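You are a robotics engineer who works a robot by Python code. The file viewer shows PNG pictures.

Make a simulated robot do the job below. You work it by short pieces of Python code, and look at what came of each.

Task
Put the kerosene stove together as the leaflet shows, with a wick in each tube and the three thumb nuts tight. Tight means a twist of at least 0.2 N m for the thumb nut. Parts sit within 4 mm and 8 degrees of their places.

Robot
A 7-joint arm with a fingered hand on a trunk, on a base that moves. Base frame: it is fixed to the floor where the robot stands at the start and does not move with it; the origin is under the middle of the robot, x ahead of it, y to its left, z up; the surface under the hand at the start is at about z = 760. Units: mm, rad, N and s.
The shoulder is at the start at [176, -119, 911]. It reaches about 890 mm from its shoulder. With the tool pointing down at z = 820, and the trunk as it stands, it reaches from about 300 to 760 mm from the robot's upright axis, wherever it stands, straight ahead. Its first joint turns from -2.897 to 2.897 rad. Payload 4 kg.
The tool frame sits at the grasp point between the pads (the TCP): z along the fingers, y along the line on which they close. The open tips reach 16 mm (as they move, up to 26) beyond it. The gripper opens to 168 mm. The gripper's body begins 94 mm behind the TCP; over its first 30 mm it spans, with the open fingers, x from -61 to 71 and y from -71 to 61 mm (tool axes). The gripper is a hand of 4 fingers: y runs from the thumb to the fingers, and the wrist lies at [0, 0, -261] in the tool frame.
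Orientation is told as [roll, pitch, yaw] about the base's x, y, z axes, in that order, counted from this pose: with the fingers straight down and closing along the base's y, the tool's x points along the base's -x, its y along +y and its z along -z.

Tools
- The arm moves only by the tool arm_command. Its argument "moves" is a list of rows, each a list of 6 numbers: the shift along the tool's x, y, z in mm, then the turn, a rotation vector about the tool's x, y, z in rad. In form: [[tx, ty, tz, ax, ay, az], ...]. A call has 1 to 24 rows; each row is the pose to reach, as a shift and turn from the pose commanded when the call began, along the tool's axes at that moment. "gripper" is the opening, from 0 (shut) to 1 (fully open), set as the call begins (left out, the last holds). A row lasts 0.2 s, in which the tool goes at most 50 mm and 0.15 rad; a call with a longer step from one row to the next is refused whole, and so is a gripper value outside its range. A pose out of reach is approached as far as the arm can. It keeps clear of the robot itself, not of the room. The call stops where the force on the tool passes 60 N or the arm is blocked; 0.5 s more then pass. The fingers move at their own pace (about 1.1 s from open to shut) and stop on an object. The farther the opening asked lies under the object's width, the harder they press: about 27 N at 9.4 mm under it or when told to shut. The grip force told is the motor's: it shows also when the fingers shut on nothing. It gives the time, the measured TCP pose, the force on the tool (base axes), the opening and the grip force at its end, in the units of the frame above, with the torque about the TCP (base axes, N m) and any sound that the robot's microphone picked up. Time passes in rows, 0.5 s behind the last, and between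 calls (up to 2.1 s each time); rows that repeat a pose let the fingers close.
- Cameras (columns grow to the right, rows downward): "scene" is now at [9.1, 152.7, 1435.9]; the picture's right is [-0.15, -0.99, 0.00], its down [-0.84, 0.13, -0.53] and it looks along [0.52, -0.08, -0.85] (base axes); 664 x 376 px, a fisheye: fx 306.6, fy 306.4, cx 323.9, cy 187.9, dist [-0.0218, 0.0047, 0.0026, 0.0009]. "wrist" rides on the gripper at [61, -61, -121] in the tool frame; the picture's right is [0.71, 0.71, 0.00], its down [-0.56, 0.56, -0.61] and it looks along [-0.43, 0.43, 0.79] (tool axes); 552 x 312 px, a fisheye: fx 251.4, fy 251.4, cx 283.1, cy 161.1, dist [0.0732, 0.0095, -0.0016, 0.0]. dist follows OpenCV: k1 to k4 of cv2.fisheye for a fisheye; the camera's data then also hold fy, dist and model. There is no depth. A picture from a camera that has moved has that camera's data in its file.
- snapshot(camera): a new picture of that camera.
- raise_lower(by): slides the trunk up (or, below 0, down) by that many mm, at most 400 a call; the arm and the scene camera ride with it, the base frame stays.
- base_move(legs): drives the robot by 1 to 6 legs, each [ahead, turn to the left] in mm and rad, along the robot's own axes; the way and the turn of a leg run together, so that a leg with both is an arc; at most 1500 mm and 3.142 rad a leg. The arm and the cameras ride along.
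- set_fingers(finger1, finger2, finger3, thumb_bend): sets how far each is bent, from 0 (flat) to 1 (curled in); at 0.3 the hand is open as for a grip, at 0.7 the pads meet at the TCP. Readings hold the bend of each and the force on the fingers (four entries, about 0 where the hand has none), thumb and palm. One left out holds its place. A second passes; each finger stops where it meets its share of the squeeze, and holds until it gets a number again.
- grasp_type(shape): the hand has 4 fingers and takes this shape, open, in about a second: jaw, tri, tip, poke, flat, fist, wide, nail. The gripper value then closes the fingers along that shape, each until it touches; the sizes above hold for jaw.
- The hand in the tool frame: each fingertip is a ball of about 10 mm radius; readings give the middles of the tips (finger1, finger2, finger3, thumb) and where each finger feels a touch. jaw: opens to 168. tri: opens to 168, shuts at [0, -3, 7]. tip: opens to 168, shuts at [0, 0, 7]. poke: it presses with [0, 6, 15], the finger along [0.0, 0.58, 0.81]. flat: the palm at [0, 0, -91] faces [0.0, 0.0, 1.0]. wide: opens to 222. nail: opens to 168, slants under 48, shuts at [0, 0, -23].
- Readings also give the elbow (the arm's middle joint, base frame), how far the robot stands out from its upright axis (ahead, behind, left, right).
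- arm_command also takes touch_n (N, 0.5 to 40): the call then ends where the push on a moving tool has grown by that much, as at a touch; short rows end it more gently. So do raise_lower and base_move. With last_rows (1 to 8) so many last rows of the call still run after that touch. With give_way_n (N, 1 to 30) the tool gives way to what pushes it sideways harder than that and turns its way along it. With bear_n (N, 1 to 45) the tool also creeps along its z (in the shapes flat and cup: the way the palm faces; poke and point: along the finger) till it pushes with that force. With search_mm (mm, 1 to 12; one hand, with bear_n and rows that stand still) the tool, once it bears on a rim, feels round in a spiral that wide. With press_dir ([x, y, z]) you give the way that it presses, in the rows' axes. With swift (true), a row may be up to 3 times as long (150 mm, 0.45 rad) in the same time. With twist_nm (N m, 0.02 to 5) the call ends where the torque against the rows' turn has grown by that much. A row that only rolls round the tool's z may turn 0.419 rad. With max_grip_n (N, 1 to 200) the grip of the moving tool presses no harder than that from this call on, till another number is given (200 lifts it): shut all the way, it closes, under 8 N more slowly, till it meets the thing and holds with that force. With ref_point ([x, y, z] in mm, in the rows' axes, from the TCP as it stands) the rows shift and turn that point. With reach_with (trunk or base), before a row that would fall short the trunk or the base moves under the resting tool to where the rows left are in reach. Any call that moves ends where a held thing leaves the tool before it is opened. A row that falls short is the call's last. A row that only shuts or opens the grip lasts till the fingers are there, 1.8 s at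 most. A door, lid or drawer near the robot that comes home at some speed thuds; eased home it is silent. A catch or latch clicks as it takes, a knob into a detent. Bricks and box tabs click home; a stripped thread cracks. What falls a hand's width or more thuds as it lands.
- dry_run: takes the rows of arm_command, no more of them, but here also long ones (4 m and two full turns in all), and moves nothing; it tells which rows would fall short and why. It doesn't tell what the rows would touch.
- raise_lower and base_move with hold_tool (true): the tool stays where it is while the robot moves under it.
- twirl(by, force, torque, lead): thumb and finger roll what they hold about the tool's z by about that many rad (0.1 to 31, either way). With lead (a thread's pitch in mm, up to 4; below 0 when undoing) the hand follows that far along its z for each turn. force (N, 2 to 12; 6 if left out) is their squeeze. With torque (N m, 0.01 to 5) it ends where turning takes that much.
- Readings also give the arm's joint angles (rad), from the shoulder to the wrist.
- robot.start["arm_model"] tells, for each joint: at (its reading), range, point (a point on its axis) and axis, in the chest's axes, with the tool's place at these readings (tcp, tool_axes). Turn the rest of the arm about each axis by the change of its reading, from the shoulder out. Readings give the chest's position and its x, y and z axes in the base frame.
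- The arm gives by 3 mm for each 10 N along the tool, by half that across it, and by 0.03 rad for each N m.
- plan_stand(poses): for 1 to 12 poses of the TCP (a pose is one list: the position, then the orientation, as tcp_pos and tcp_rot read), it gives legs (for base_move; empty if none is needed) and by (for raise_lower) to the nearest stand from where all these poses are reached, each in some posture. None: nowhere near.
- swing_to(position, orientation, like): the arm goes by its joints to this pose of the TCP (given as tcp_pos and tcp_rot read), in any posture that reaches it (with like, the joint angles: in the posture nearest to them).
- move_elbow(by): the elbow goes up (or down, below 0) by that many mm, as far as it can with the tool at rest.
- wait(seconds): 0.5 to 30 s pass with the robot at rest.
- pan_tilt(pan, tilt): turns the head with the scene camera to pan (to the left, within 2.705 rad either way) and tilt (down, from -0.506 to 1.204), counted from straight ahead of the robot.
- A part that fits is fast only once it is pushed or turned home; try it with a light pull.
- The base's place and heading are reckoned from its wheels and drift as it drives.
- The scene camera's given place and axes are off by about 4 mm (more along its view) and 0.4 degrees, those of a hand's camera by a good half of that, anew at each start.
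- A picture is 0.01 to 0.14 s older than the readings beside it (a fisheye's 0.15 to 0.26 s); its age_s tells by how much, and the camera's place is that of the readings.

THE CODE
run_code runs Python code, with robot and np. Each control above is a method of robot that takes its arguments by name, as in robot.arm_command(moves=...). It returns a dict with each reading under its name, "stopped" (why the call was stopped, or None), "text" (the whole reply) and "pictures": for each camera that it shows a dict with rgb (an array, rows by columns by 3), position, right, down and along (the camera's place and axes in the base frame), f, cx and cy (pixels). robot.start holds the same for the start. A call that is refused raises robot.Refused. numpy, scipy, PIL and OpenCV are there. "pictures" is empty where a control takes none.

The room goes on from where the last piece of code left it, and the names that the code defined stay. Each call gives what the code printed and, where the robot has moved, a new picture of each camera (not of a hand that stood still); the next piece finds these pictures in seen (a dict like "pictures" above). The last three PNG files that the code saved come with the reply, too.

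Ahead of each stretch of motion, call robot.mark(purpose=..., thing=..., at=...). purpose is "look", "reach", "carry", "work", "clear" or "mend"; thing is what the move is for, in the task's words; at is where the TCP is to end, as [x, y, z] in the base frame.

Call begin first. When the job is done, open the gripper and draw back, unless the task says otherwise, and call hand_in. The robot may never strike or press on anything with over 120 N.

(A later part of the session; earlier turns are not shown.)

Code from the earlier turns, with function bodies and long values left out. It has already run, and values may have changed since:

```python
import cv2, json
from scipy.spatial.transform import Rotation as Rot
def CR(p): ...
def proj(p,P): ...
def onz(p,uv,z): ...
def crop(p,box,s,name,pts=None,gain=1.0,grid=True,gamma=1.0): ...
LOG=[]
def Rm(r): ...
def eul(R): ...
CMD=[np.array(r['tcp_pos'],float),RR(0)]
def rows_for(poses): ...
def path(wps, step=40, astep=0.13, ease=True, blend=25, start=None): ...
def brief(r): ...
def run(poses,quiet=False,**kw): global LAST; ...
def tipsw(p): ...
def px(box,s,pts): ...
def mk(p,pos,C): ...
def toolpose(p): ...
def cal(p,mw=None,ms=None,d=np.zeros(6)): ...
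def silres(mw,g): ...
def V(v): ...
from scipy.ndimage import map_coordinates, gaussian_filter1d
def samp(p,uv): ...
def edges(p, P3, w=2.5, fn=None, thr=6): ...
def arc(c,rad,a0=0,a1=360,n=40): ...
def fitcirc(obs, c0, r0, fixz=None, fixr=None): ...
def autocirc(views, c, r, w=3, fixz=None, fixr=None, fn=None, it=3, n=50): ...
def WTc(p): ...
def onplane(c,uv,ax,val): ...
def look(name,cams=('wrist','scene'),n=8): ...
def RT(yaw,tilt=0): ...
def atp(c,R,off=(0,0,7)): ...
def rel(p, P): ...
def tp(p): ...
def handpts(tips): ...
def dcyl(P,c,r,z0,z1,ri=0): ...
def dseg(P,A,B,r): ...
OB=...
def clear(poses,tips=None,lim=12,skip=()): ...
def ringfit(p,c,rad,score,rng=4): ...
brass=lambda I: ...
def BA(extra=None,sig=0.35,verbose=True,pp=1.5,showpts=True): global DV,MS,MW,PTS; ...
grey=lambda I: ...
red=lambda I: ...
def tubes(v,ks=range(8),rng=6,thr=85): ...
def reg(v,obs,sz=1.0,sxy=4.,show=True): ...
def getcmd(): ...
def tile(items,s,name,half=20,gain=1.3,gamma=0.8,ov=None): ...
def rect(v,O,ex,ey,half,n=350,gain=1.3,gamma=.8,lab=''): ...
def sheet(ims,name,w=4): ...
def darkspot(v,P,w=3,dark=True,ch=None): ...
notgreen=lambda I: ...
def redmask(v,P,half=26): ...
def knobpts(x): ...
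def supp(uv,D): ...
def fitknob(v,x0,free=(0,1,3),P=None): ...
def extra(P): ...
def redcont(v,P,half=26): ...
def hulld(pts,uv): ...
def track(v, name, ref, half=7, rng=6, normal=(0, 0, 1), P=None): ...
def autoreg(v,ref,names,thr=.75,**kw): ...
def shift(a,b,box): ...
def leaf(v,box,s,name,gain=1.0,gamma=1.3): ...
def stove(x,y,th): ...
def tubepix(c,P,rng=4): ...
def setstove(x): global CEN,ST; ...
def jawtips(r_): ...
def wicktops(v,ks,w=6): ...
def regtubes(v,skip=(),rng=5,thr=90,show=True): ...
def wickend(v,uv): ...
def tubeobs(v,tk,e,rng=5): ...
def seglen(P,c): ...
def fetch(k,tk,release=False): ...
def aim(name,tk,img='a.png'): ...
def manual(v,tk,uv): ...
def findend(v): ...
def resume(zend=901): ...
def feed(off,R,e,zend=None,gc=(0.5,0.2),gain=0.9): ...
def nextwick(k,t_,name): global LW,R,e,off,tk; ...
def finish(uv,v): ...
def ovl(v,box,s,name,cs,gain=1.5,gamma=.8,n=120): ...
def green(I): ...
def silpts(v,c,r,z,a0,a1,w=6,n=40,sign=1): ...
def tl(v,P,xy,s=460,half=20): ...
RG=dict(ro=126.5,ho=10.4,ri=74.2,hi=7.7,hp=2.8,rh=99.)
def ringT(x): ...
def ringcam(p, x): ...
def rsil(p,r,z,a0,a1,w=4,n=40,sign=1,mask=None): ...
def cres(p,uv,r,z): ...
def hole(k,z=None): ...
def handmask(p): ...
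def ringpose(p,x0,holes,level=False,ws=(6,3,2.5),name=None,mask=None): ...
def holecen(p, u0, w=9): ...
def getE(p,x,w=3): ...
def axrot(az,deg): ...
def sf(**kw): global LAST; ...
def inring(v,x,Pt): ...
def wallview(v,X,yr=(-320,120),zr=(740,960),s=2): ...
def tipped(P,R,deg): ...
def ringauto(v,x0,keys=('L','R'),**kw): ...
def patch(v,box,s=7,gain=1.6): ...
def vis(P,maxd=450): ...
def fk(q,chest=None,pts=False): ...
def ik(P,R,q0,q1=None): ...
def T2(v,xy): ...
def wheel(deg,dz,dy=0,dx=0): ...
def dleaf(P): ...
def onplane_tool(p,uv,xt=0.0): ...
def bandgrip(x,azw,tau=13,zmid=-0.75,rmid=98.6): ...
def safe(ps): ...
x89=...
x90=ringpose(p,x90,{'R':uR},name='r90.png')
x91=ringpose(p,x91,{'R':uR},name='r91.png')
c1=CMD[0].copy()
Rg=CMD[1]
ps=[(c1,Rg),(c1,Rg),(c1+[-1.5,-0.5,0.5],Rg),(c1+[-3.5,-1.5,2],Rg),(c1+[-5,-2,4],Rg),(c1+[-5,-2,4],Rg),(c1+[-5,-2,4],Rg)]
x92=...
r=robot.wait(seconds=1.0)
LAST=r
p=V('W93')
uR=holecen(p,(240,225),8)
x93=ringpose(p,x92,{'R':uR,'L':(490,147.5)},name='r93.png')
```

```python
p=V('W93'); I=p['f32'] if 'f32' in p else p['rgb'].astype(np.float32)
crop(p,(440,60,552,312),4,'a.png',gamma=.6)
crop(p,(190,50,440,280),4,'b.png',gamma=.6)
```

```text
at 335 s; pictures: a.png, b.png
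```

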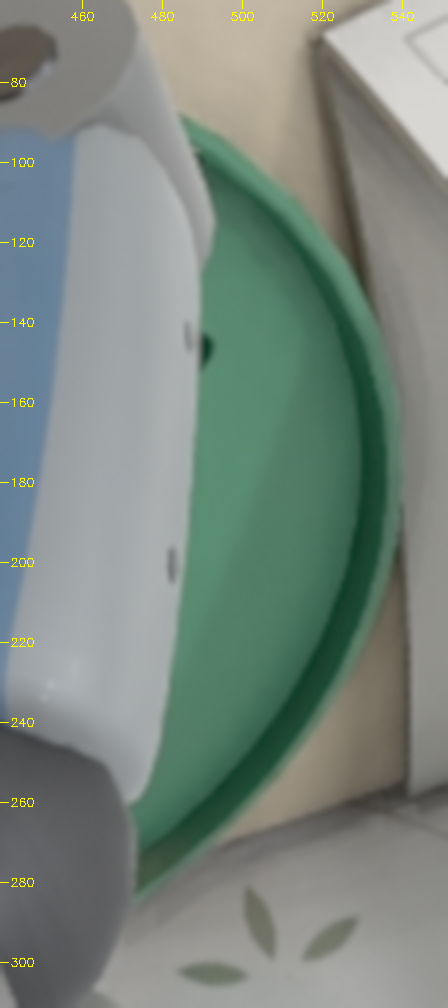

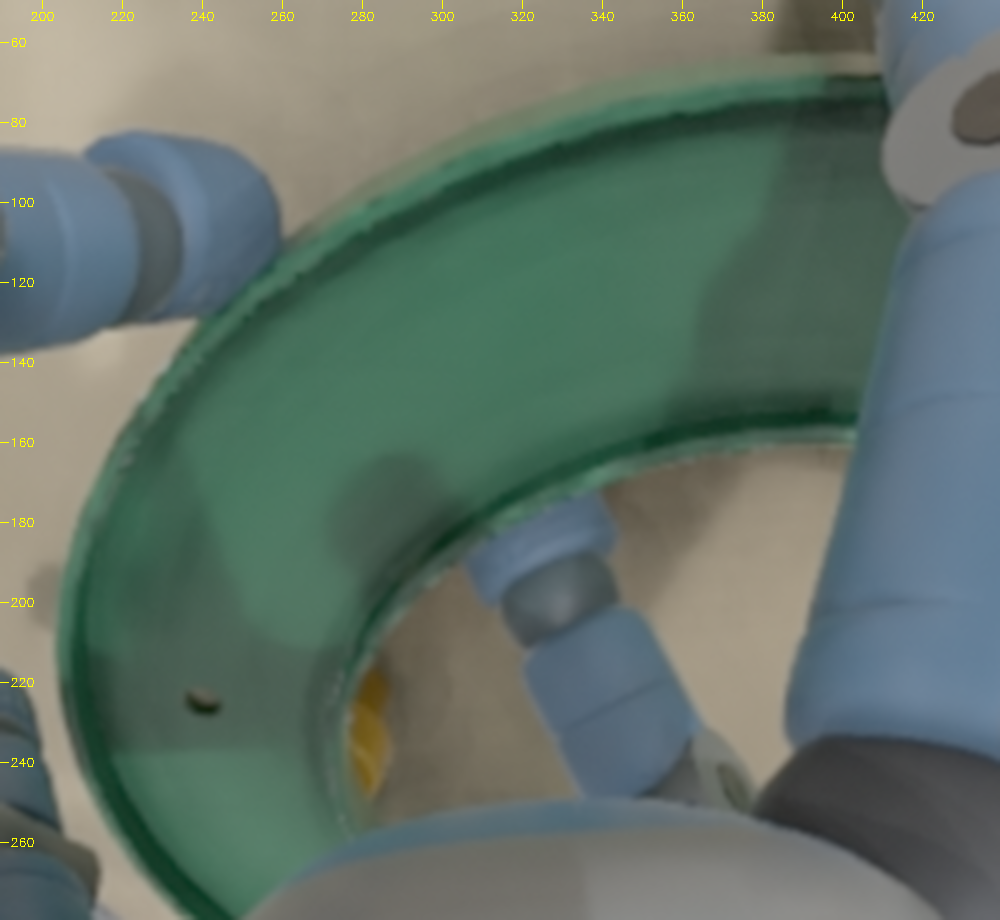

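```python
from scipy.optimize import least_squares
HM=np.zeros((312,552),np.uint8)
for poly in ([(398,0),(468,0),(480,70),(497,110),(494,140),(484,260),(478,312),(385,312),(380,230),(400,150),(406,90)],
             [(90,70),(240,76),(264,100),(264,118),(242,134),(190,142),(188,205),(218,255),(225,312),(60,312)],
             [(302,186),(340,168),(372,230),(390,240),(330,255)],[(240,282),(280,250),(340,244),(400,240),(480,250),(480,312),(230,312)]):
    cv2.fillPoly(HM,[np.array(poly,np.int32)],1)
def gidx(I): return (I[...,1]-0.5*(I[...,0]+I[...,2]))/(I.sum(-1)+15)
def gsil(q,r,z,sign,w,n=180,mask=HM):
    A=arc([0,0,z],r,0,360,n); uv=proj(q,A); uo=proj(q,arc([0,0,z],r+sign,0,360,n)); t=np.gradient(uv,axis=0); t/=np.linalg.norm(t,axis=1,keepdims=True); nn=np.stack([t[:,1],-t[:,0]],1); nn*=np.sign(((uo-uv)*nn).sum(1))[:,None]
    s=np.arange(-w,w+.01,.2); S=uv[:,None]+nn[:,None]*s[None,:,None]; I=samp(q,S); out=[]
    for i in range(n):
        if not(3<uv[i,0]<548 and 3<uv[i,1]<308): continue
        # edge by green minus red, which is flat on table, wall and metal
        g=gaussian_filter1d((I[i,:,1]-I[i,:,0])/(I[i,:,1]+I[i,:,0]+10),2); lo=g[-6:].mean(); 
        if lo>0.035 or g.max()-lo<0.1: continue
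        th=lo+0.07; j=np.where(g>th)[0].max()
        if j>=len(s)-3: continue
        G=gaussian_filter1d(I[i,:,0],3,order=1); a,b=max(j-12,0),min(j+6,len(s)); k=a+G[a:b].argmax()
        u=S[i,k] if G[k]*5>5 and a<k<b-1 else S[i,max(j-3,0)]
        ii,jj=int(np.clip(u[1],0,311)),int(np.clip(u[0],0,551))
        if mask is not None and mask[ii,jj]: continue
        out.append(u)
    return np.array(out).reshape(-1,2)
def cdist(q,uv,r,z,n=720):
    C=proj(q,arc([0,0,z],r,0,360,n)); d=np.linalg.norm(uv[:,None]-C[None,:-1],axis=2); j=d.argmin(1); t=C[j+1]-C[j]; t/=np.linalg.norm(t,axis=1,keepdims=True); e=uv-C[j]; return e[:,0]*t[:,1]-e[:,1]*t[:,0]
def ringfit2(p,x0,holes,name=None,ws=(14,8,4),hw=3,mask=HM):
    x=np.array(x0,float)
    for w in ws:
        q=ringcam(p,x); Eo=gsil(q,RG['ro'],RG['ho'],1,w,mask=mask); Ei=gsil(q,RG['ri'],RG['hi'],-1,min(w,6),mask=mask)
        def res(x):
            q=ringcam(p,x); o=[cdist(q,Eo,RG['ro'],RG['ho'])]
            if len(Ei): o.append(cdist(q,Ei,RG['ri'],RG['hi']))
            for k,u in holes.items(): o.append(hw*(proj(q,hole(k)).ravel()-np.array(u)))
            o.append([(x[5]-x0[5])*1.0]); return np.concatenate(o)
        s=least_squares(res,x,loss='soft_l1',f_scale=0.7 if w<10 else 3,x_scale=[1,1,1,.01,.01,.01]); x=s.x
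    q=ringcam(p,x); print('ring',x[:3].round(2),np.degrees(x[3:]).round(2),len(Eo),len(Ei),'med',np.median(np.abs(s.fun)).round(2),{k:(proj(q,hole(k)).ravel()-np.array(u)).round(1).tolist() for k,u in holes.items()})
    if name: crop(p,(180,30,552,312),3,name,pts=np.vstack([Eo,Ei]+[proj(q,arc(hole(k),4.15,0,360,14)) for k in 'LRF']),gamma=.7)
    return x
x93=ringfit2(V('W93'),x89+[0,-2,4,0,0,0],{'R':(240.05,224.85),'L':(489,147)},'a.png')
print(inring('W93',x93,LAST['fingertips']))
```

```text
ring [719.19 -80.72 786.29] [-6.75  5.12 -8.63] 90 39 med 0.51 {'R': [0.4, 0.0], 'L': [-0.5, 0.6]}
[[138.8 154.5  -8.6]
 [ 70.  199.1 -13.4]
 [147.4 246.   -0.5]
 [129.  198.6  -2.9]]
at 335 s; pictures: a.png
```

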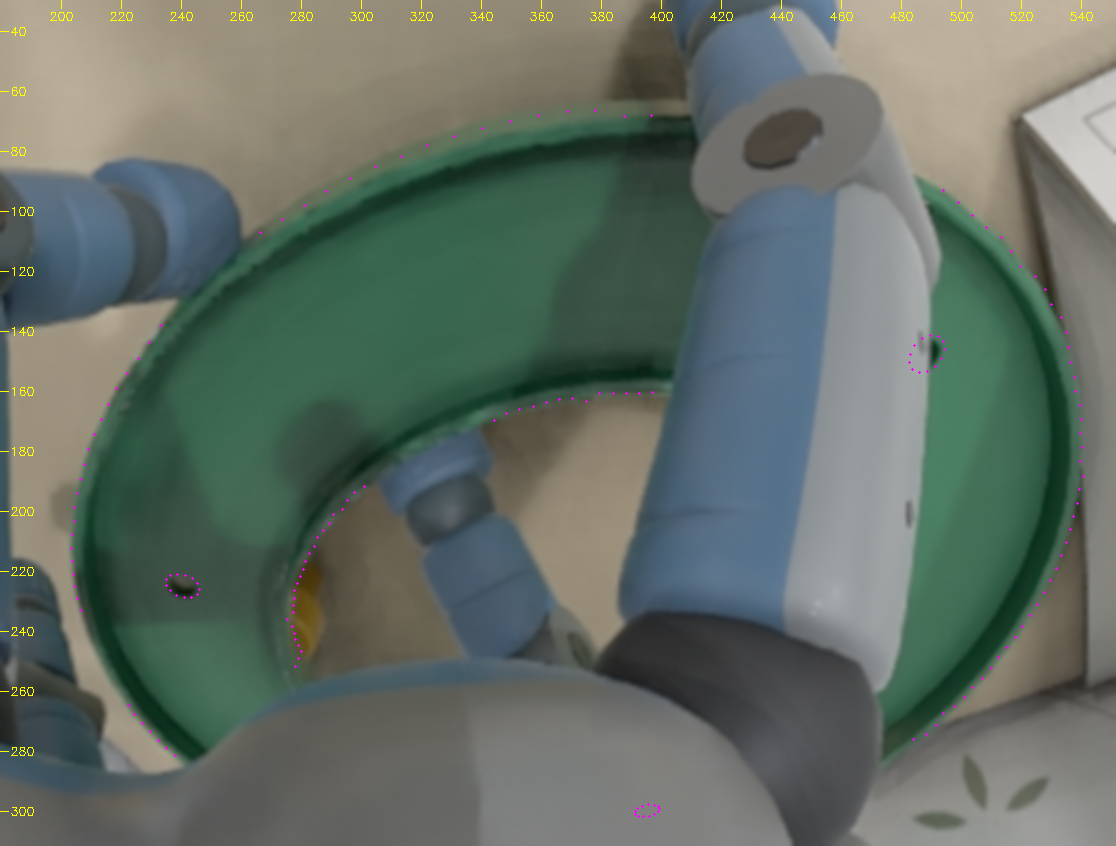

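```python
c1=CMD[0].copy(); Rg=CMD[1]
ps=path([(c1+[-5,-6,15],Rg),(c1+[-18,-12,45],Rg)],step=9,blend=8)
print(len(ps))
if safe(ps):
    r=run(ps+[ps[-1]]*2); print(r['fingertips'])
    look('94',cams=('wrist',))
    x94=ringfit2(V('W94'),x93+[-18,-12,45,0,0,0],{'R':holecen(V('W94'),(240,225),8)},'a.png')
    print(inring('W94',x94,LAST['fingertips']))
```

```text
7
t=336.6 stop=None pos=[602.9, -109.3, 840.7] rot=[-15.4  -6.4 -79.9] F=[0.6, 0.5, -3.5] T=[-0.03, 0.33, 0.02] w=45.5 gf=16.1 ff=[0.0, 15.0, 0.0, 0.1, 12.4, 0.0] | mean force=[0.13, -0.18, -3.1] | touch=[None, [-0.5, 26.8, -1.6], None, [-0.3, -23.2, 4.1]] | joints allow a turn about the tool's z of=[4.363, -2.094] | stops so far=1, the hardest at 73 N
   cmd-meas [ 0.38 -0.07 -0.38] q [-0.005, 0.035, 0.817, 1.141, 0.85, 1.354, -1.009] elbow [413.0, -5.6, 1155.5] chest z 1001.7
[[96.7, -0.3, 4.9], [-0.4, 29.3, 6.1], [-108.4, -0.8, -0.6], [-0.1, -29.7, 5.1]]
94 cmd [ 603.28 -109.37  840.32] read [ 602.9 -109.3  840.7] cam [ 601.66 -109.08  839.51] [-15.54  -6.48 -79.84]
ring [699.01 -93.32 831.  ] [-6.76  5.21 -8.96] 90 40 med 0.5 {'R': [-0.3, 0.0]}
[[139.5 154.5  -8.3]
 [ 71.  198.6 -13. ]
 [146.7 245.9  -0.2]
 [129.1 198.5  -2.5]]
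at 337 s; pictures: scene, wrist, a.png
```

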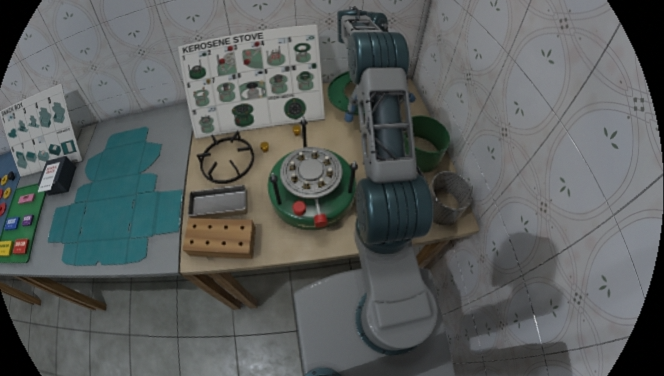

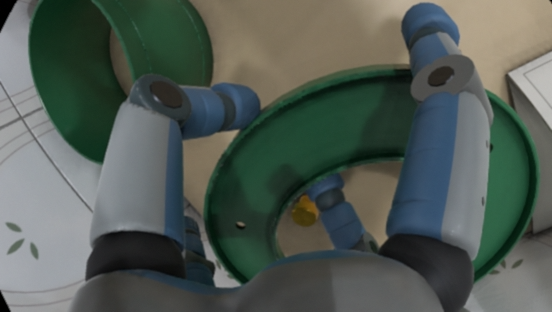

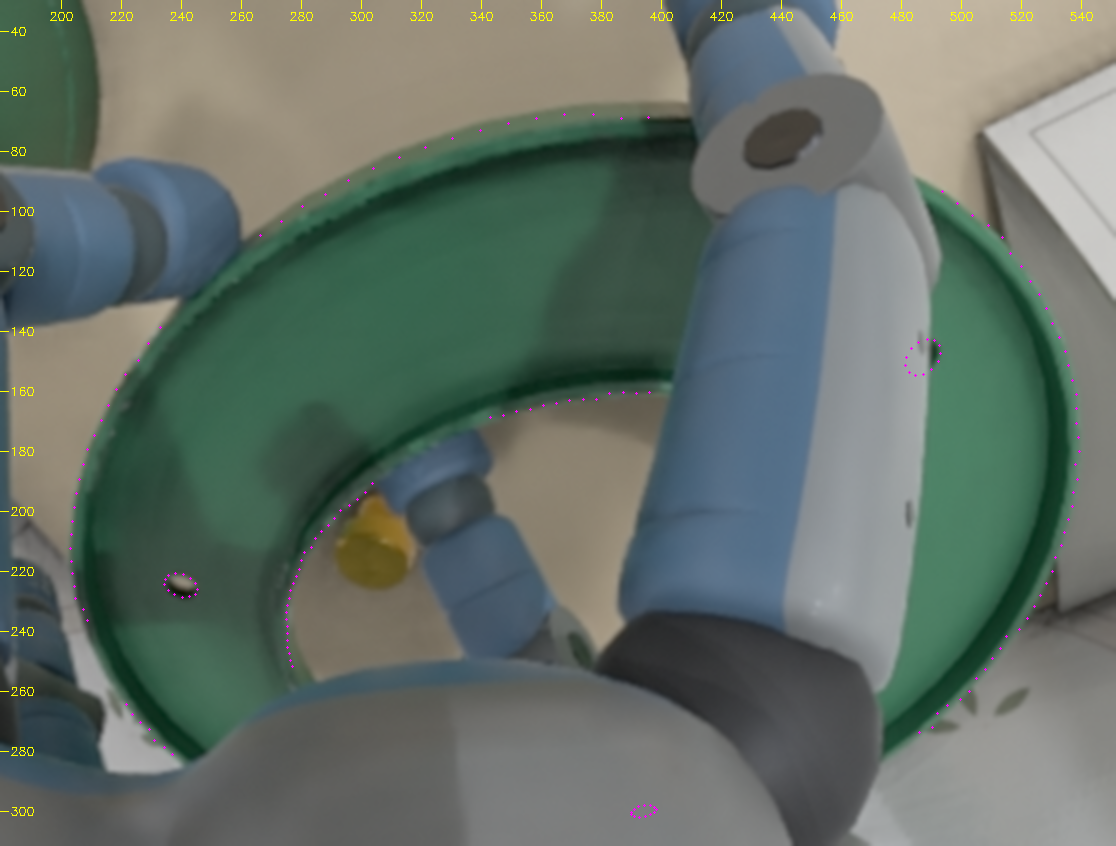

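```python
def inhand(v,x):
    t,R=tp(V(v)); tr,Rr=ringT(x); return R.T@(tr-t),R.T@Rr
def handfor(ih,c,Rr):
    R=Rr@ih[1].T; return np.array(c)-R@ih[0],R
ih=inhand('W94',x94); print(ih[0],np.degrees(Rot.from_matrix(ih[1]).as_euler('xyz')))
print({k:PTS[k] for k in PTS if k.startswith('post')})
Pp=np.array([PTS['postF'],PTS['postL'],PTS['postR']]); cS=Pp.mean(0); yS=np.mean([(np.arctan2(*(Pp[i]-cS)[1::-1])-np.radians(120*i)+np.pi)%(2*np.pi)-np.pi for i in range(3)]); print(cS,np.degrees(yS))
RS=Rot.from_euler('z',yS).as_matrix()
Ph,Rh=handfor(ih,[cS[0],cS[1],972],RS); print(Ph,np.degrees(eul(Rh)))
def ringclear(ps,ih,lim=15,skip=()):
    A=np.vstack([arc([0,0,z],r,0,360,48) for r,z in ((124,-4.5),(124,10),(98,-4.5),(72,-4.5))]); A=ih[0]+A@ih[1].T; best={}
    for p_,R in ps:
        Pw=p_+A@R.T
        for k,fn in OB.items():
            if k in skip: continue
            d=fn(Pw).min()
            if d<lim and (k not in best or d<best[k][0]): best[k]=(round(float(d),1),np.round(p_).tolist())
    return best
c1=CMD[0].copy(); Rg=CMD[1]
Rm1=Rg@Rot.from_rotvec(Rot.from_matrix(Rg.T@Rh).as_rotvec()*0.6).as_matrix()
ps=path([((560,-108,935),Rm1),((470,-50,995),Rh),((Ph[0]+25,Ph[1]-25,Ph[2]+14),Rh),(Ph,Rh)],step=24,astep=0.05,blend=30)
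print(len(ps),clear(ps,lim=25),ringclear(ps,ih,30))
print(robot.dry_run(moves=rows_for(ps[:24]))['text'][:500])
q=np.array(LAST['joint angles'])
for p_,R in ps[::3]+[ps[-1]]:
    q=np.array(ik(p_,R,q)); print(p_.round(),np.round(q,2))
nb=onz(V('W94'),(304.3,214.5),786); print('nutB',nb)
```

```text
[ -0.69  97.3  -18.1 ] [-176.34    8.51  108.94]
{'postR': array([345.94,  30.71, 927.8 ]), 'postF': array([490.45, 123.  , 927.8 ]), 'postL': array([338.27, 202.01, 927.8 ])}
[391.55 118.57 927.8 ] 2.5626352060184674
[299.12  83.27 969.74] [ -9.23  -0.72 -68.72]
20 {} {'leaflet': (11.1, [588.0, -109.0, 873.0]), 'backwall': (23.1, [598.0, -109.0, 851.0]), 'postR': (19.6, [299.0, 83.0, 970.0]), 'postL': (19.6, [299.0, 83.0, 970.0]), 'postF': (19.5, [299.0, 83.0, 970.0])}
every row is in reach
fingertips at the last pose, as now bent (base frame): [[262.0, 173.0, 962.0], [324.0, 93.0, 958.0], [338.0, -19.0, 970.0], [270.0, 72.0, 968.0]]
[ 598. -109.  851.] [-0.    0.04  0.78  1.17  0.86  1.36 -1.04]
[ 568. -108.  916.] [-0.    0.04  0.58  1.26  1.03  1.42 -1.31]
[521. -83. 961.] [-0.    0.01  0.29  1.52  0.91  1.45 -1.23]
[468. -48. 991.] [-0.   -0.09  0.04  1.73  0.94  1.5  -1.21]
[410.  -6. 990.] [-0.   -0.23 -0.23  2.    0.71  1.52 -0.84]
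[353.  37. 986.] [-0.   -0.44 -0.45  2.19  0.48  1.57 -0.41]
[305.  78. 973.] [-0.   -0.45 -0.58  2.31 -0.29  1.57  0.37]
[299.  83. 970.] [-0.   -0.47 -0.58  2.33 -0.34  1.56  0.44]
nutB [ 689.38 -159.94  786.  ]
at 337 s; pictures: scene, wrist
```

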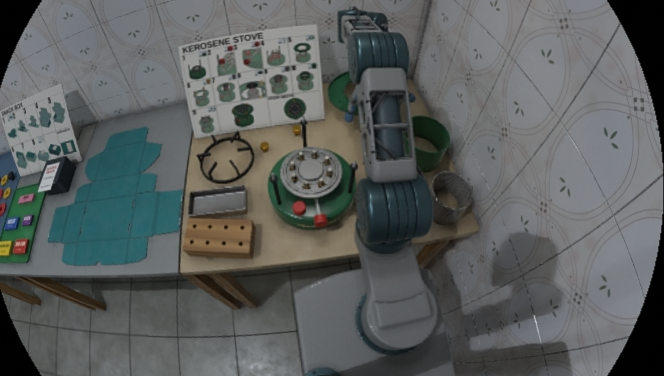

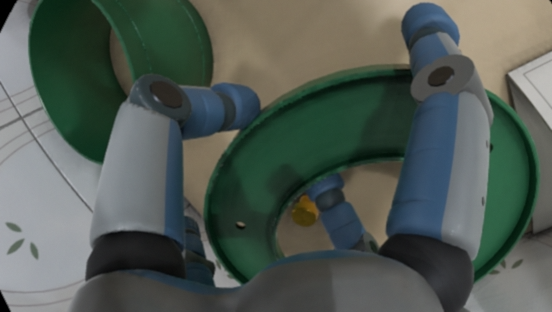

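```python
robot.mark(purpose='carry',thing='top ring',at=[299,83,931])
r=run(ps+[ps[-1]]*2); print(r['fingertips'])
look('95')
t,R=tp(V('W95')); Rr=R@ih[1]; tr=t+R@ih[0]
def xfrom(tr,Rr):
    yaw=np.arctan2(Rr[1,0]-Rr[0,1],Rr[0,0]+Rr[1,1]); rv=Rot.from_matrix(Rr@Rot.from_euler('z',-yaw).as_matrix()).as_rotvec(); return np.r_[tr,rv[0],rv[1],yaw]
x95=ringfit2(V('W95'),xfrom(tr,Rr),{'R':holecen(V('W95'),(240,225),8)},'a.png')
print(inring('W95',x95,LAST['fingertips']))
```

```text
t=338.2 stop=stopped in row 6: the held thing left the tool; the commanded pose is now the measured one pos=[561.8, -107.6, 928.0] rot=[-11.5  -3.  -73.7] F=[-0.8, 1.2, 1.0] T=[-0.03, -0.03, 0.01] w=26.6 gf=16.0 ff=[0.6, 0.1, 0.1, 0.0, 0.1, 0.0] | touch=[[58.3, 6.0, -63.5], None, None, None] | joints allow a turn about the tool's z of=[4.712, -1.92] | stops so far=1, the hardest at 73 N | stopped in row 6=the held thing left the tool; the commanded pose is now the measured one
   cmd-meas [0. 0. 0.] q [0.016, 0.031, 0.483, 1.354, 0.871, 1.422, -1.18] elbow [350.3, -10.2, 1216.8] chest z 1001.7
[[98.5, 0.0, 6.2], [-0.2, 4.9, -3.5], [-109.1, -0.5, -1.5], [-0.3, -11.2, -0.8]]
95 cmd [ 561.8 -107.6  928. ] read [ 561.8 -107.6  928. ] cam [ 561.57 -105.47  927.94] [-11.35  -3.09 -73.65]
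ring [651.64 -76.1  920.04] [-3.02 16.43  2.87] 7 0 med 0.26 {'R': [0.0, 0.0]}
[[130.9 147.2 -33.6]
 [ 88.5 195.4 -15.5]
 [147.1 242.8  -9.1]
 [104.3 195.2 -19.6]]
at 348 s; pictures: scene, wrist, a.png
```

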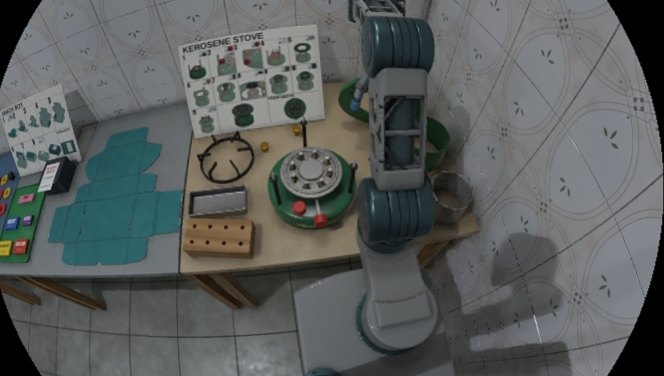

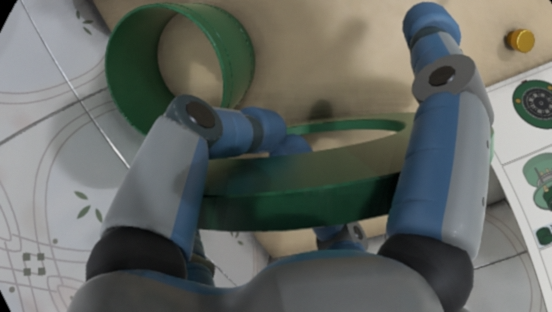

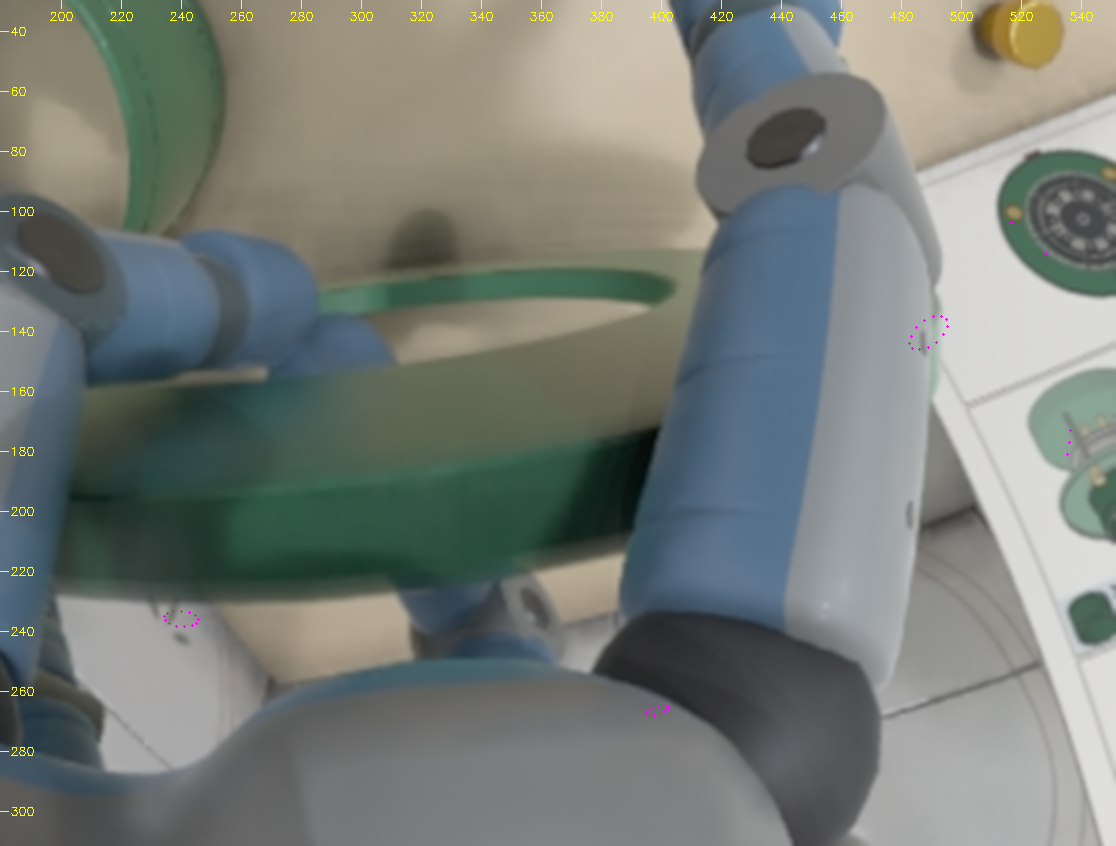

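```python
r=robot.wait(seconds=1.0); LAST=r; print(r['text'])
print(LOG[-1][:1200])
look('96')
crop(V('W96'),(0,0,552,312),2,'a.png',gamma=.7)
crop(V('S96'),(280,0,480,170),6,'b.png',gamma=.7)
```

```text
time_s: 350.7
tcp_pos: [561.6, -107.4, 928.5]
tcp_rot: [-0.197, -0.054, -1.286]
force: [-0.1, 0.7, 0.0]
mean force: [-0.52, 0.41, 0.1]
ft_torque: [0.02, -0.03, 0.03]
gripper_width: 13.3
finger_force: 16.1
shape: tip
bend: [0.27, 0.73, 0.17, 0.67]
finger forces: [0.3, 0.1, 0.0, 0.1, 0.4, 0.0]
fingertips: [[98.5, 0.0, 6.2], [0.3, 3.8, -1.0], [-109.1, -0.5, -1.5], [-0.1, -9.9, 2.9]]
touch: [[57.2, 5.7, -61.6], -, -, [-4.5, -39.6, -61.2]]
joint angles: [0.014, 0.035, 0.482, 1.356, 0.867, 1.421, -1.176]
elbow: [350.2, -9.9, 1216.2]
trunk travel left (down, up): [-486.0, 104.0]
robot x, y, heading: [-31.5, 1.6, 0.001]
stands out: [694.0, 255.0, 267.0, 267.0]
chest position: [-28.9, 1.0, 1001.7]
chest axes: [[1.0, 0.0005, 0.0], [-0.0005, 1.0, -0.0001], [0.0, 0.0001, 1.0]]
head pan, tilt: [-0.148, 1.012]
stops so far: 1, the hardest at 73 N
time_s: 338.2
tcp_pos: [561.8, -107.6, 928.0]
tcp_rot: [-0.201, -0.053, -1.287]
force: [-0.8, 1.2, 1.0]
ft_torque: [-0.03, -0.03, 0.01]
gripper_width: 26.6
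finger_force: 16.0
shape: tip
bend: [0.27, 0.74, 0.17, 0.65]
finger forces: [0.6, 0.1, 0.1, 0.0, 0.1, 0.0]
fingertips: [[98.5, 0.0, 6.2], [-0.2, 4.9, -3.5], [-109.1, -0.5, -1.5], [-0.3, -11.2, -0.8]]
touch: [[58.3, 6.0, -63.5], -, -, -]
joint angles: [0.016, 0.031, 0.483, 1.354, 0.871, 1.422, -1.18]
elbow: [350.3, -10.2, 1216.8]
joints allow a turn about the tool's z of: [4.712, -1.92]
trunk travel left (down, up): [-486.0, 104.0]
robot x, y, heading: [-31.4, 1.6, 0.001]
stands out: [695.0, 255.0, 267.0, 267.0]
chest position: [-28.5, 0.8, 1001.7]
chest axes: [[1.0, 0.0005, -0.0002], [-0.0005, 1.0, 0.0002], [0.0002, -0.0002, 1.0]]
head pan, tilt: [-0.148, 1.012]
stops so far: 1, the hardest at 73 N
stopped in row 6: the held thing left the tool; the commanded pose is now the measured one
96 cmd [ 561.8 -107.6  928. ] read [ 561.6 -107.4  928.5] cam [ 561.69 -105.47  927.94] [-11.35  -3.09 -73.64]
at 360 s; pictures: scene, wrist, a.png, b.png
```

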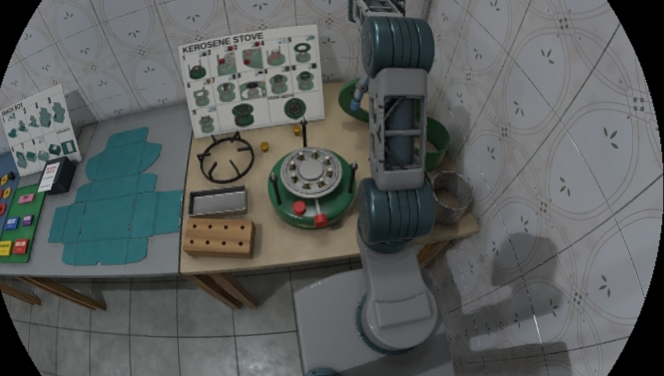

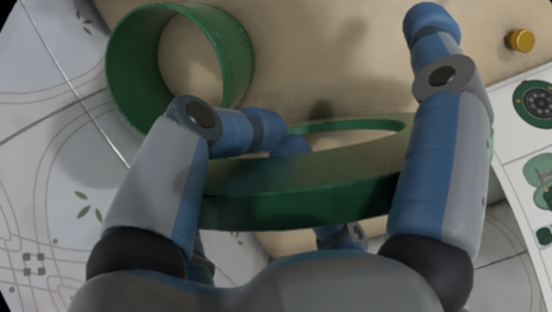

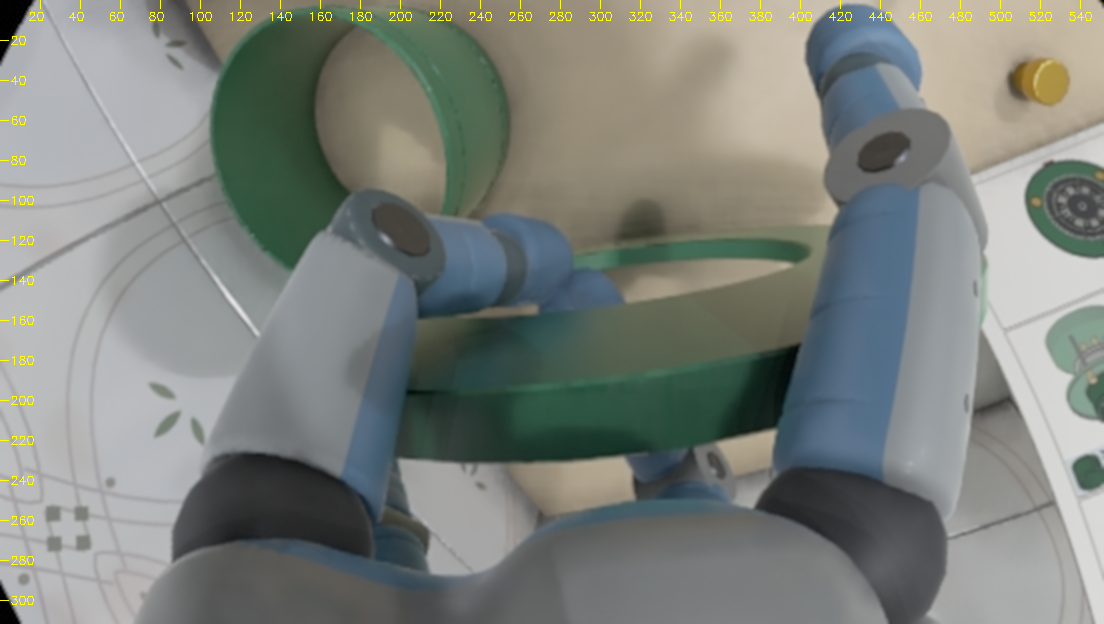

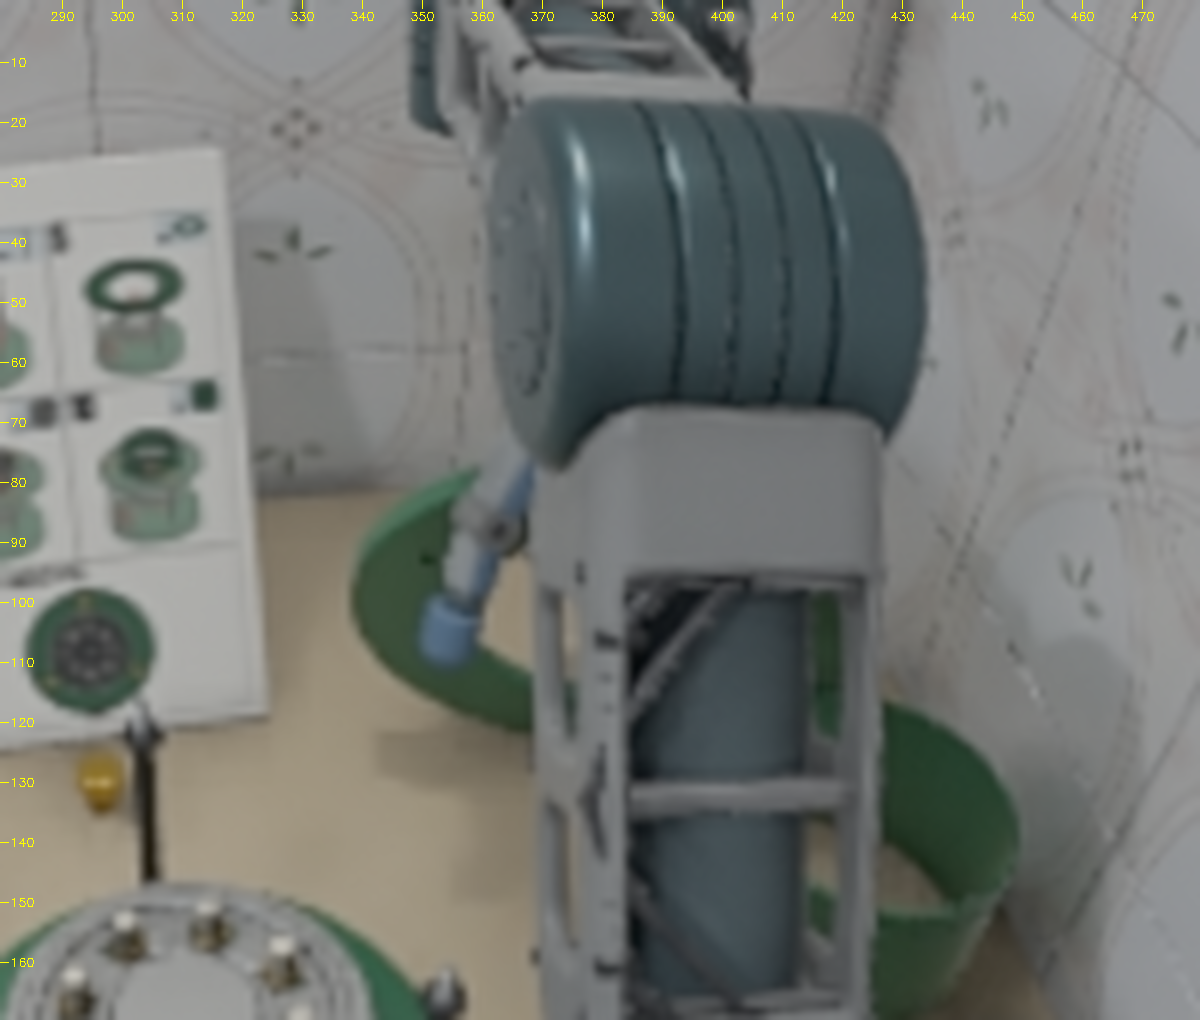

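```python
p=V('W96')
crop(p,(190,100,420,245),5,'a.png',gamma=.6)
crop(V('S96'),(330,65,430,135),11,'b.png',gamma=.6)
```

```text
at 360 s; pictures: a.png, b.png
```

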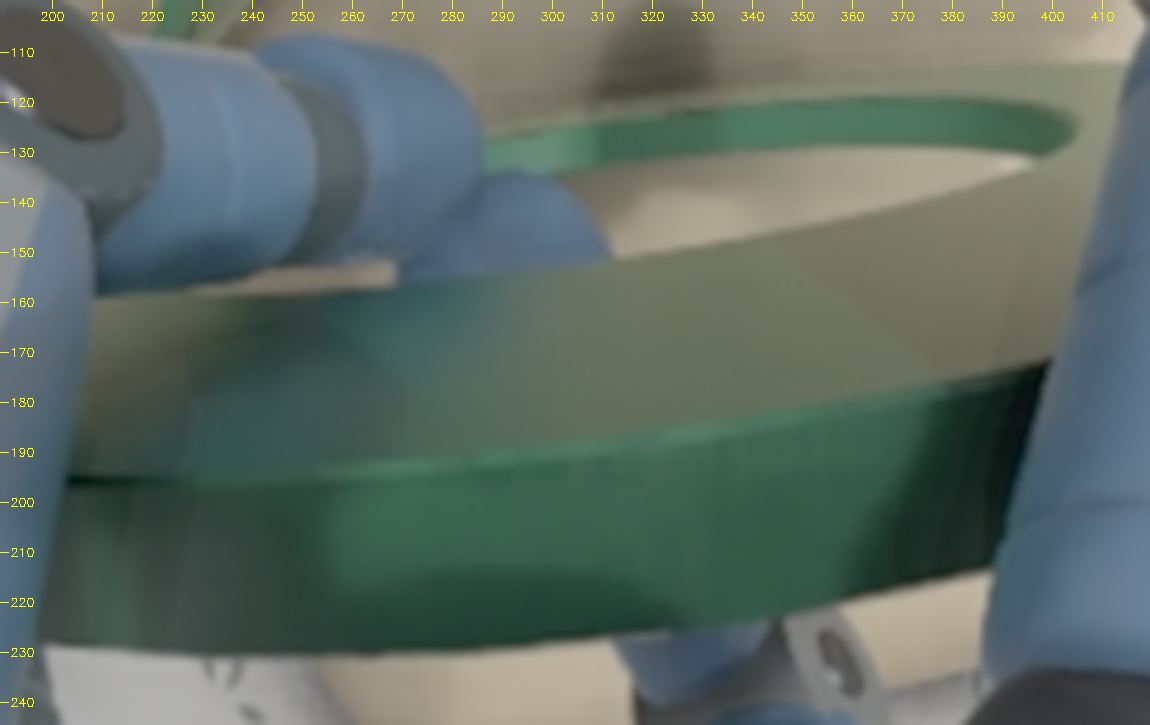

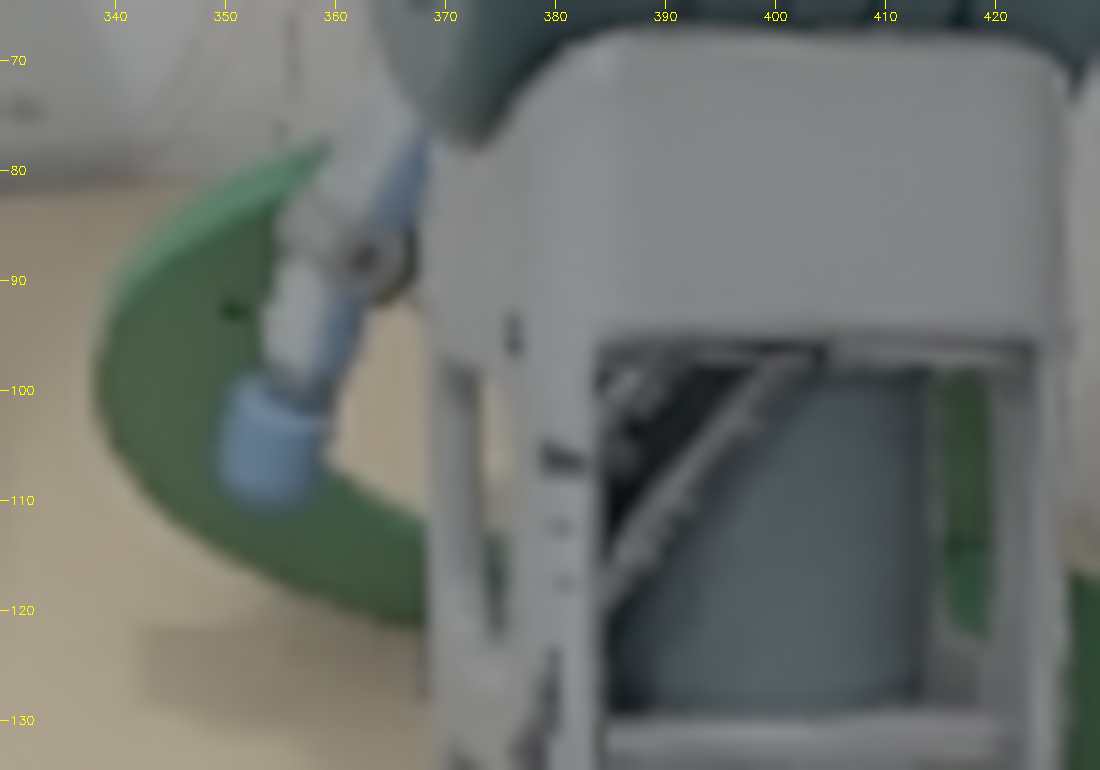

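```python
def c5(pts,x0=190,y0=100,s=5): return (np.array(pts,float)+.5)/s-.5+[x0,y0]
W=V('W96'); S=V('S96')
ob=c5([(80,477),(180,480),(300,474),(420,461),(540,447),(660,430),(800,407),(920,386),(1040,361),(1000,64),(1100,62),(880,72)])
ot=c5([(60,644),(200,654),(350,655),(500,648),(600,639),(780,615),(900,591),(985,571)])
ib=c5([(260,295),(380,288),(520,274),(620,259),(760,234),(880,206),(980,177),(1040,156),(1076,130),(1040,107),(960,96),(860,97),(740,105),(620,120),(520,134)])
it=c5([(580,170),(680,157),(780,149),(880,146),(980,150)])
so=c5([(94,370),(110,450),(160,520),(240,575),(330,612),(410,628)],330,65,11); sh=c5([(232,311)],330,65,11)
def Tm(y): return y[:3],Rot.from_rotvec(y[3:6]).as_matrix()
def rc(p,y): t,R=Tm(y); return mk(p,R.T@(p['position']-t),R.T@CR(p))
def res(y):
    q=rc(W,y); qs=rc(S,y); zb=y[6]
    return np.concatenate([cdist(q,ob,RG['ro'],zb),cdist(q,ot,RG['ro'],RG['ho']),cdist(q,ib,RG['ri'],zb),cdist(q,it,RG['ri'],y[7]),.3*cdist(qs,so,RG['ro'],zb),.3*(proj(qs,hole('L',zb)).ravel()-sh[0])])
R0=Rot.from_euler('z',15,degrees=True).as_matrix()@Rot.from_euler('y',75,degrees=True).as_matrix()@Rot.from_euler('z',-20,degrees=True).as_matrix()
s=least_squares(res,np.r_[580,-100,882,Rot.from_matrix(R0).as_rotvec(),-4,6.7],x_scale=[1,1,1,.01,.01,.01,1,1]); y96=s.x
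t96,R96=Tm(y96); print(y96.round(2),np.abs(s.fun).max().round(2),np.sqrt((s.fun**2).mean()).round(2))
n=R96[:,2]; print('normal',n,'tilt',np.degrees(np.arccos(n[2])),'az',np.degrees(np.arctan2(n[1],n[0])))
A=t96+np.vstack([arc([0,0,y96[6]],RG['ro'],0,360,360)])@R96.T; print('lowest',A[A[:,2].argmin()],'ring az',A[:,2].argmin())
t,R=tp(W); Q=(t+np.array(LAST['fingertips'])@R.T-t96)@R96; print(np.c_[np.hypot(Q[:,0],Q[:,1]),np.degrees(np.arctan2(Q[:,1],Q[:,0]))%360,Q[:,2]].round(1))
Q=(t+np.array([[57.2,5.7,-61.6],[-4.5,-39.6,-61.2]])@R.T-t96)@R96; print('touch',np.c_[np.hypot(Q[:,0],Q[:,1]),np.degrees(np.arctan2(Q[:,1],Q[:,0]))%360,Q[:,2]].round(1))
print('ring in tool',R.T@(t96-t),R.T@n)
q=rc(W,y96); crop(W,(100,60,552,280),2,'a.png',gamma=.6,pts=np.vstack([proj(q,arc([0,0,z],r,0,360,240)) for r,z in((RG['ro'],y96[6]),(RG['ro'],RG['ho']),(72,y96[6]),(72,y96[7]))]))
```

```text
[ 579.67 -102.07  883.01    0.13    1.27   -0.29   -2.44   -9.45] 6.92 1.31
normal [ 0.92 -0.26  0.3 ] tilt 72.67814296150561 az -15.52364874463107
lowest [ 613.19 -110.33  764.14] ring az 4
[[ 91.2 128.8 -56.1]
 [ 47.4 190.5   0.8]
 [107.5 252.9  54.7]
 [ 51.3 199.  -10.8]]
touch [[118.6 157.3  -1.6]
 [121.5 194.4  -3.4]]
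ring in tool [ 0.63 26.7  40.5 ] [-0.52  0.74 -0.42]
at 360 s; pictures: a.png
```

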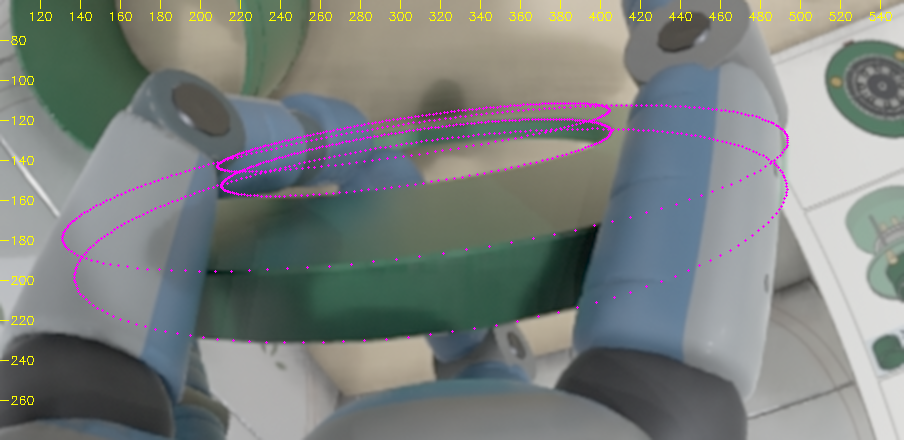

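```python
y0=y96.copy(); y0[7]=7
lb=np.full(8,-np.inf); lb[7]=3
s=least_squares(res,y0,bounds=(lb,np.inf),x_scale=[1,1,1,.01,.01,.01,1,1]); y96=s.x
t96,R96=Tm(y96); print(y96.round(2),np.abs(s.fun).max().round(2),np.sqrt((s.fun**2).mean()).round(2), s.fun[-8:].round(2))
n=R96[:,2]; print('normal',n,'tilt',np.degrees(np.arccos(n[2])),'az',np.degrees(np.arctan2(n[1],n[0])))
A=t96+np.vstack([arc([0,0,y96[6]],RG['ro'],0,360,361)])@R96.T; print('lowest',A[A[:,2].argmin()],'ring az',A[:,2].argmin())
def inr(P): Q=(t+np.array(P,float)@R.T-t96)@R96; return np.c_[np.hypot(Q[:,0],Q[:,1]),np.degrees(np.arctan2(Q[:,1],Q[:,0]))%360,Q[:,2]].round(1)
print(inr(LAST['fingertips'])); print('touch',inr([[57.2,5.7,-61.6],[-4.5,-39.6,-61.2]]))
print('ring in tool',R.T@(t96-t),R.T@n)
```

```text
[ 581.53 -102.28  880.79    0.14    1.27   -0.26   -2.98    6.23] 0.57 0.3 [-0.39 -0.44 -0.23 -0.14 -0.12 -0.27 -0.06 -0.21]
normal [ 0.92 -0.25  0.29] tilt 72.8966487584252 az -15.0908233287966
lowest [ 613.82 -111.37  761.63] ring az 2
[[ 92.7 128.5 -56.9]
 [ 50.1 189.   -0.5]
 [109.2 250.2  52.7]
 [ 53.9 196.9 -12.2]]
touch [[120.9 156.5  -2.8]
 [124.1 192.8  -5.1]]
ring in tool [ 0.02 28.84 42.37] [-0.51  0.75 -0.42]
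at 360 s; pictures: none, as the robot has not moved
```

```python
RG['zb']=-3.0
robot.mark(purpose='mend',thing='top ring',at=[562,-107,928])
sf(finger1=0.0)
look('97',n=3)
crop(V('W97'),(100,60,552,290),2,'a.png',gamma=.6)
```

```text
t=362.3 stop=None pos=[561.7, -107.5, 928.4] rot=[-11.3  -3.1 -73.8] F=[-1.0, 0.1, 0.8] T=[-0.01, -0.02, -0.05] w=111.2 gf=0.7 ff=[0.1, 0.0, 0.0, 0.0, 0.6, 0.0] | mean force=[-0.54, 0.38, 0.02] | touch=[None, None, None, [-3.1, -37.8, -61.6]] | stops so far=1, the hardest at 73 N
[[124.4, 0.2, -13.0], [0.3, 3.8, -1.0], [-109.1, -0.5, -1.5], [-0.1, -9.3, 4.0]] [0.04, 0.73, 0.17, 0.68]
97 cmd [ 561.8 -107.6  928. ] read [ 561.7 -107.5  928.4] cam [ 561.67 -105.57  927.94] [-108.68   64.15  157.18]
at 362 s; pictures: scene, wrist, a.png
```

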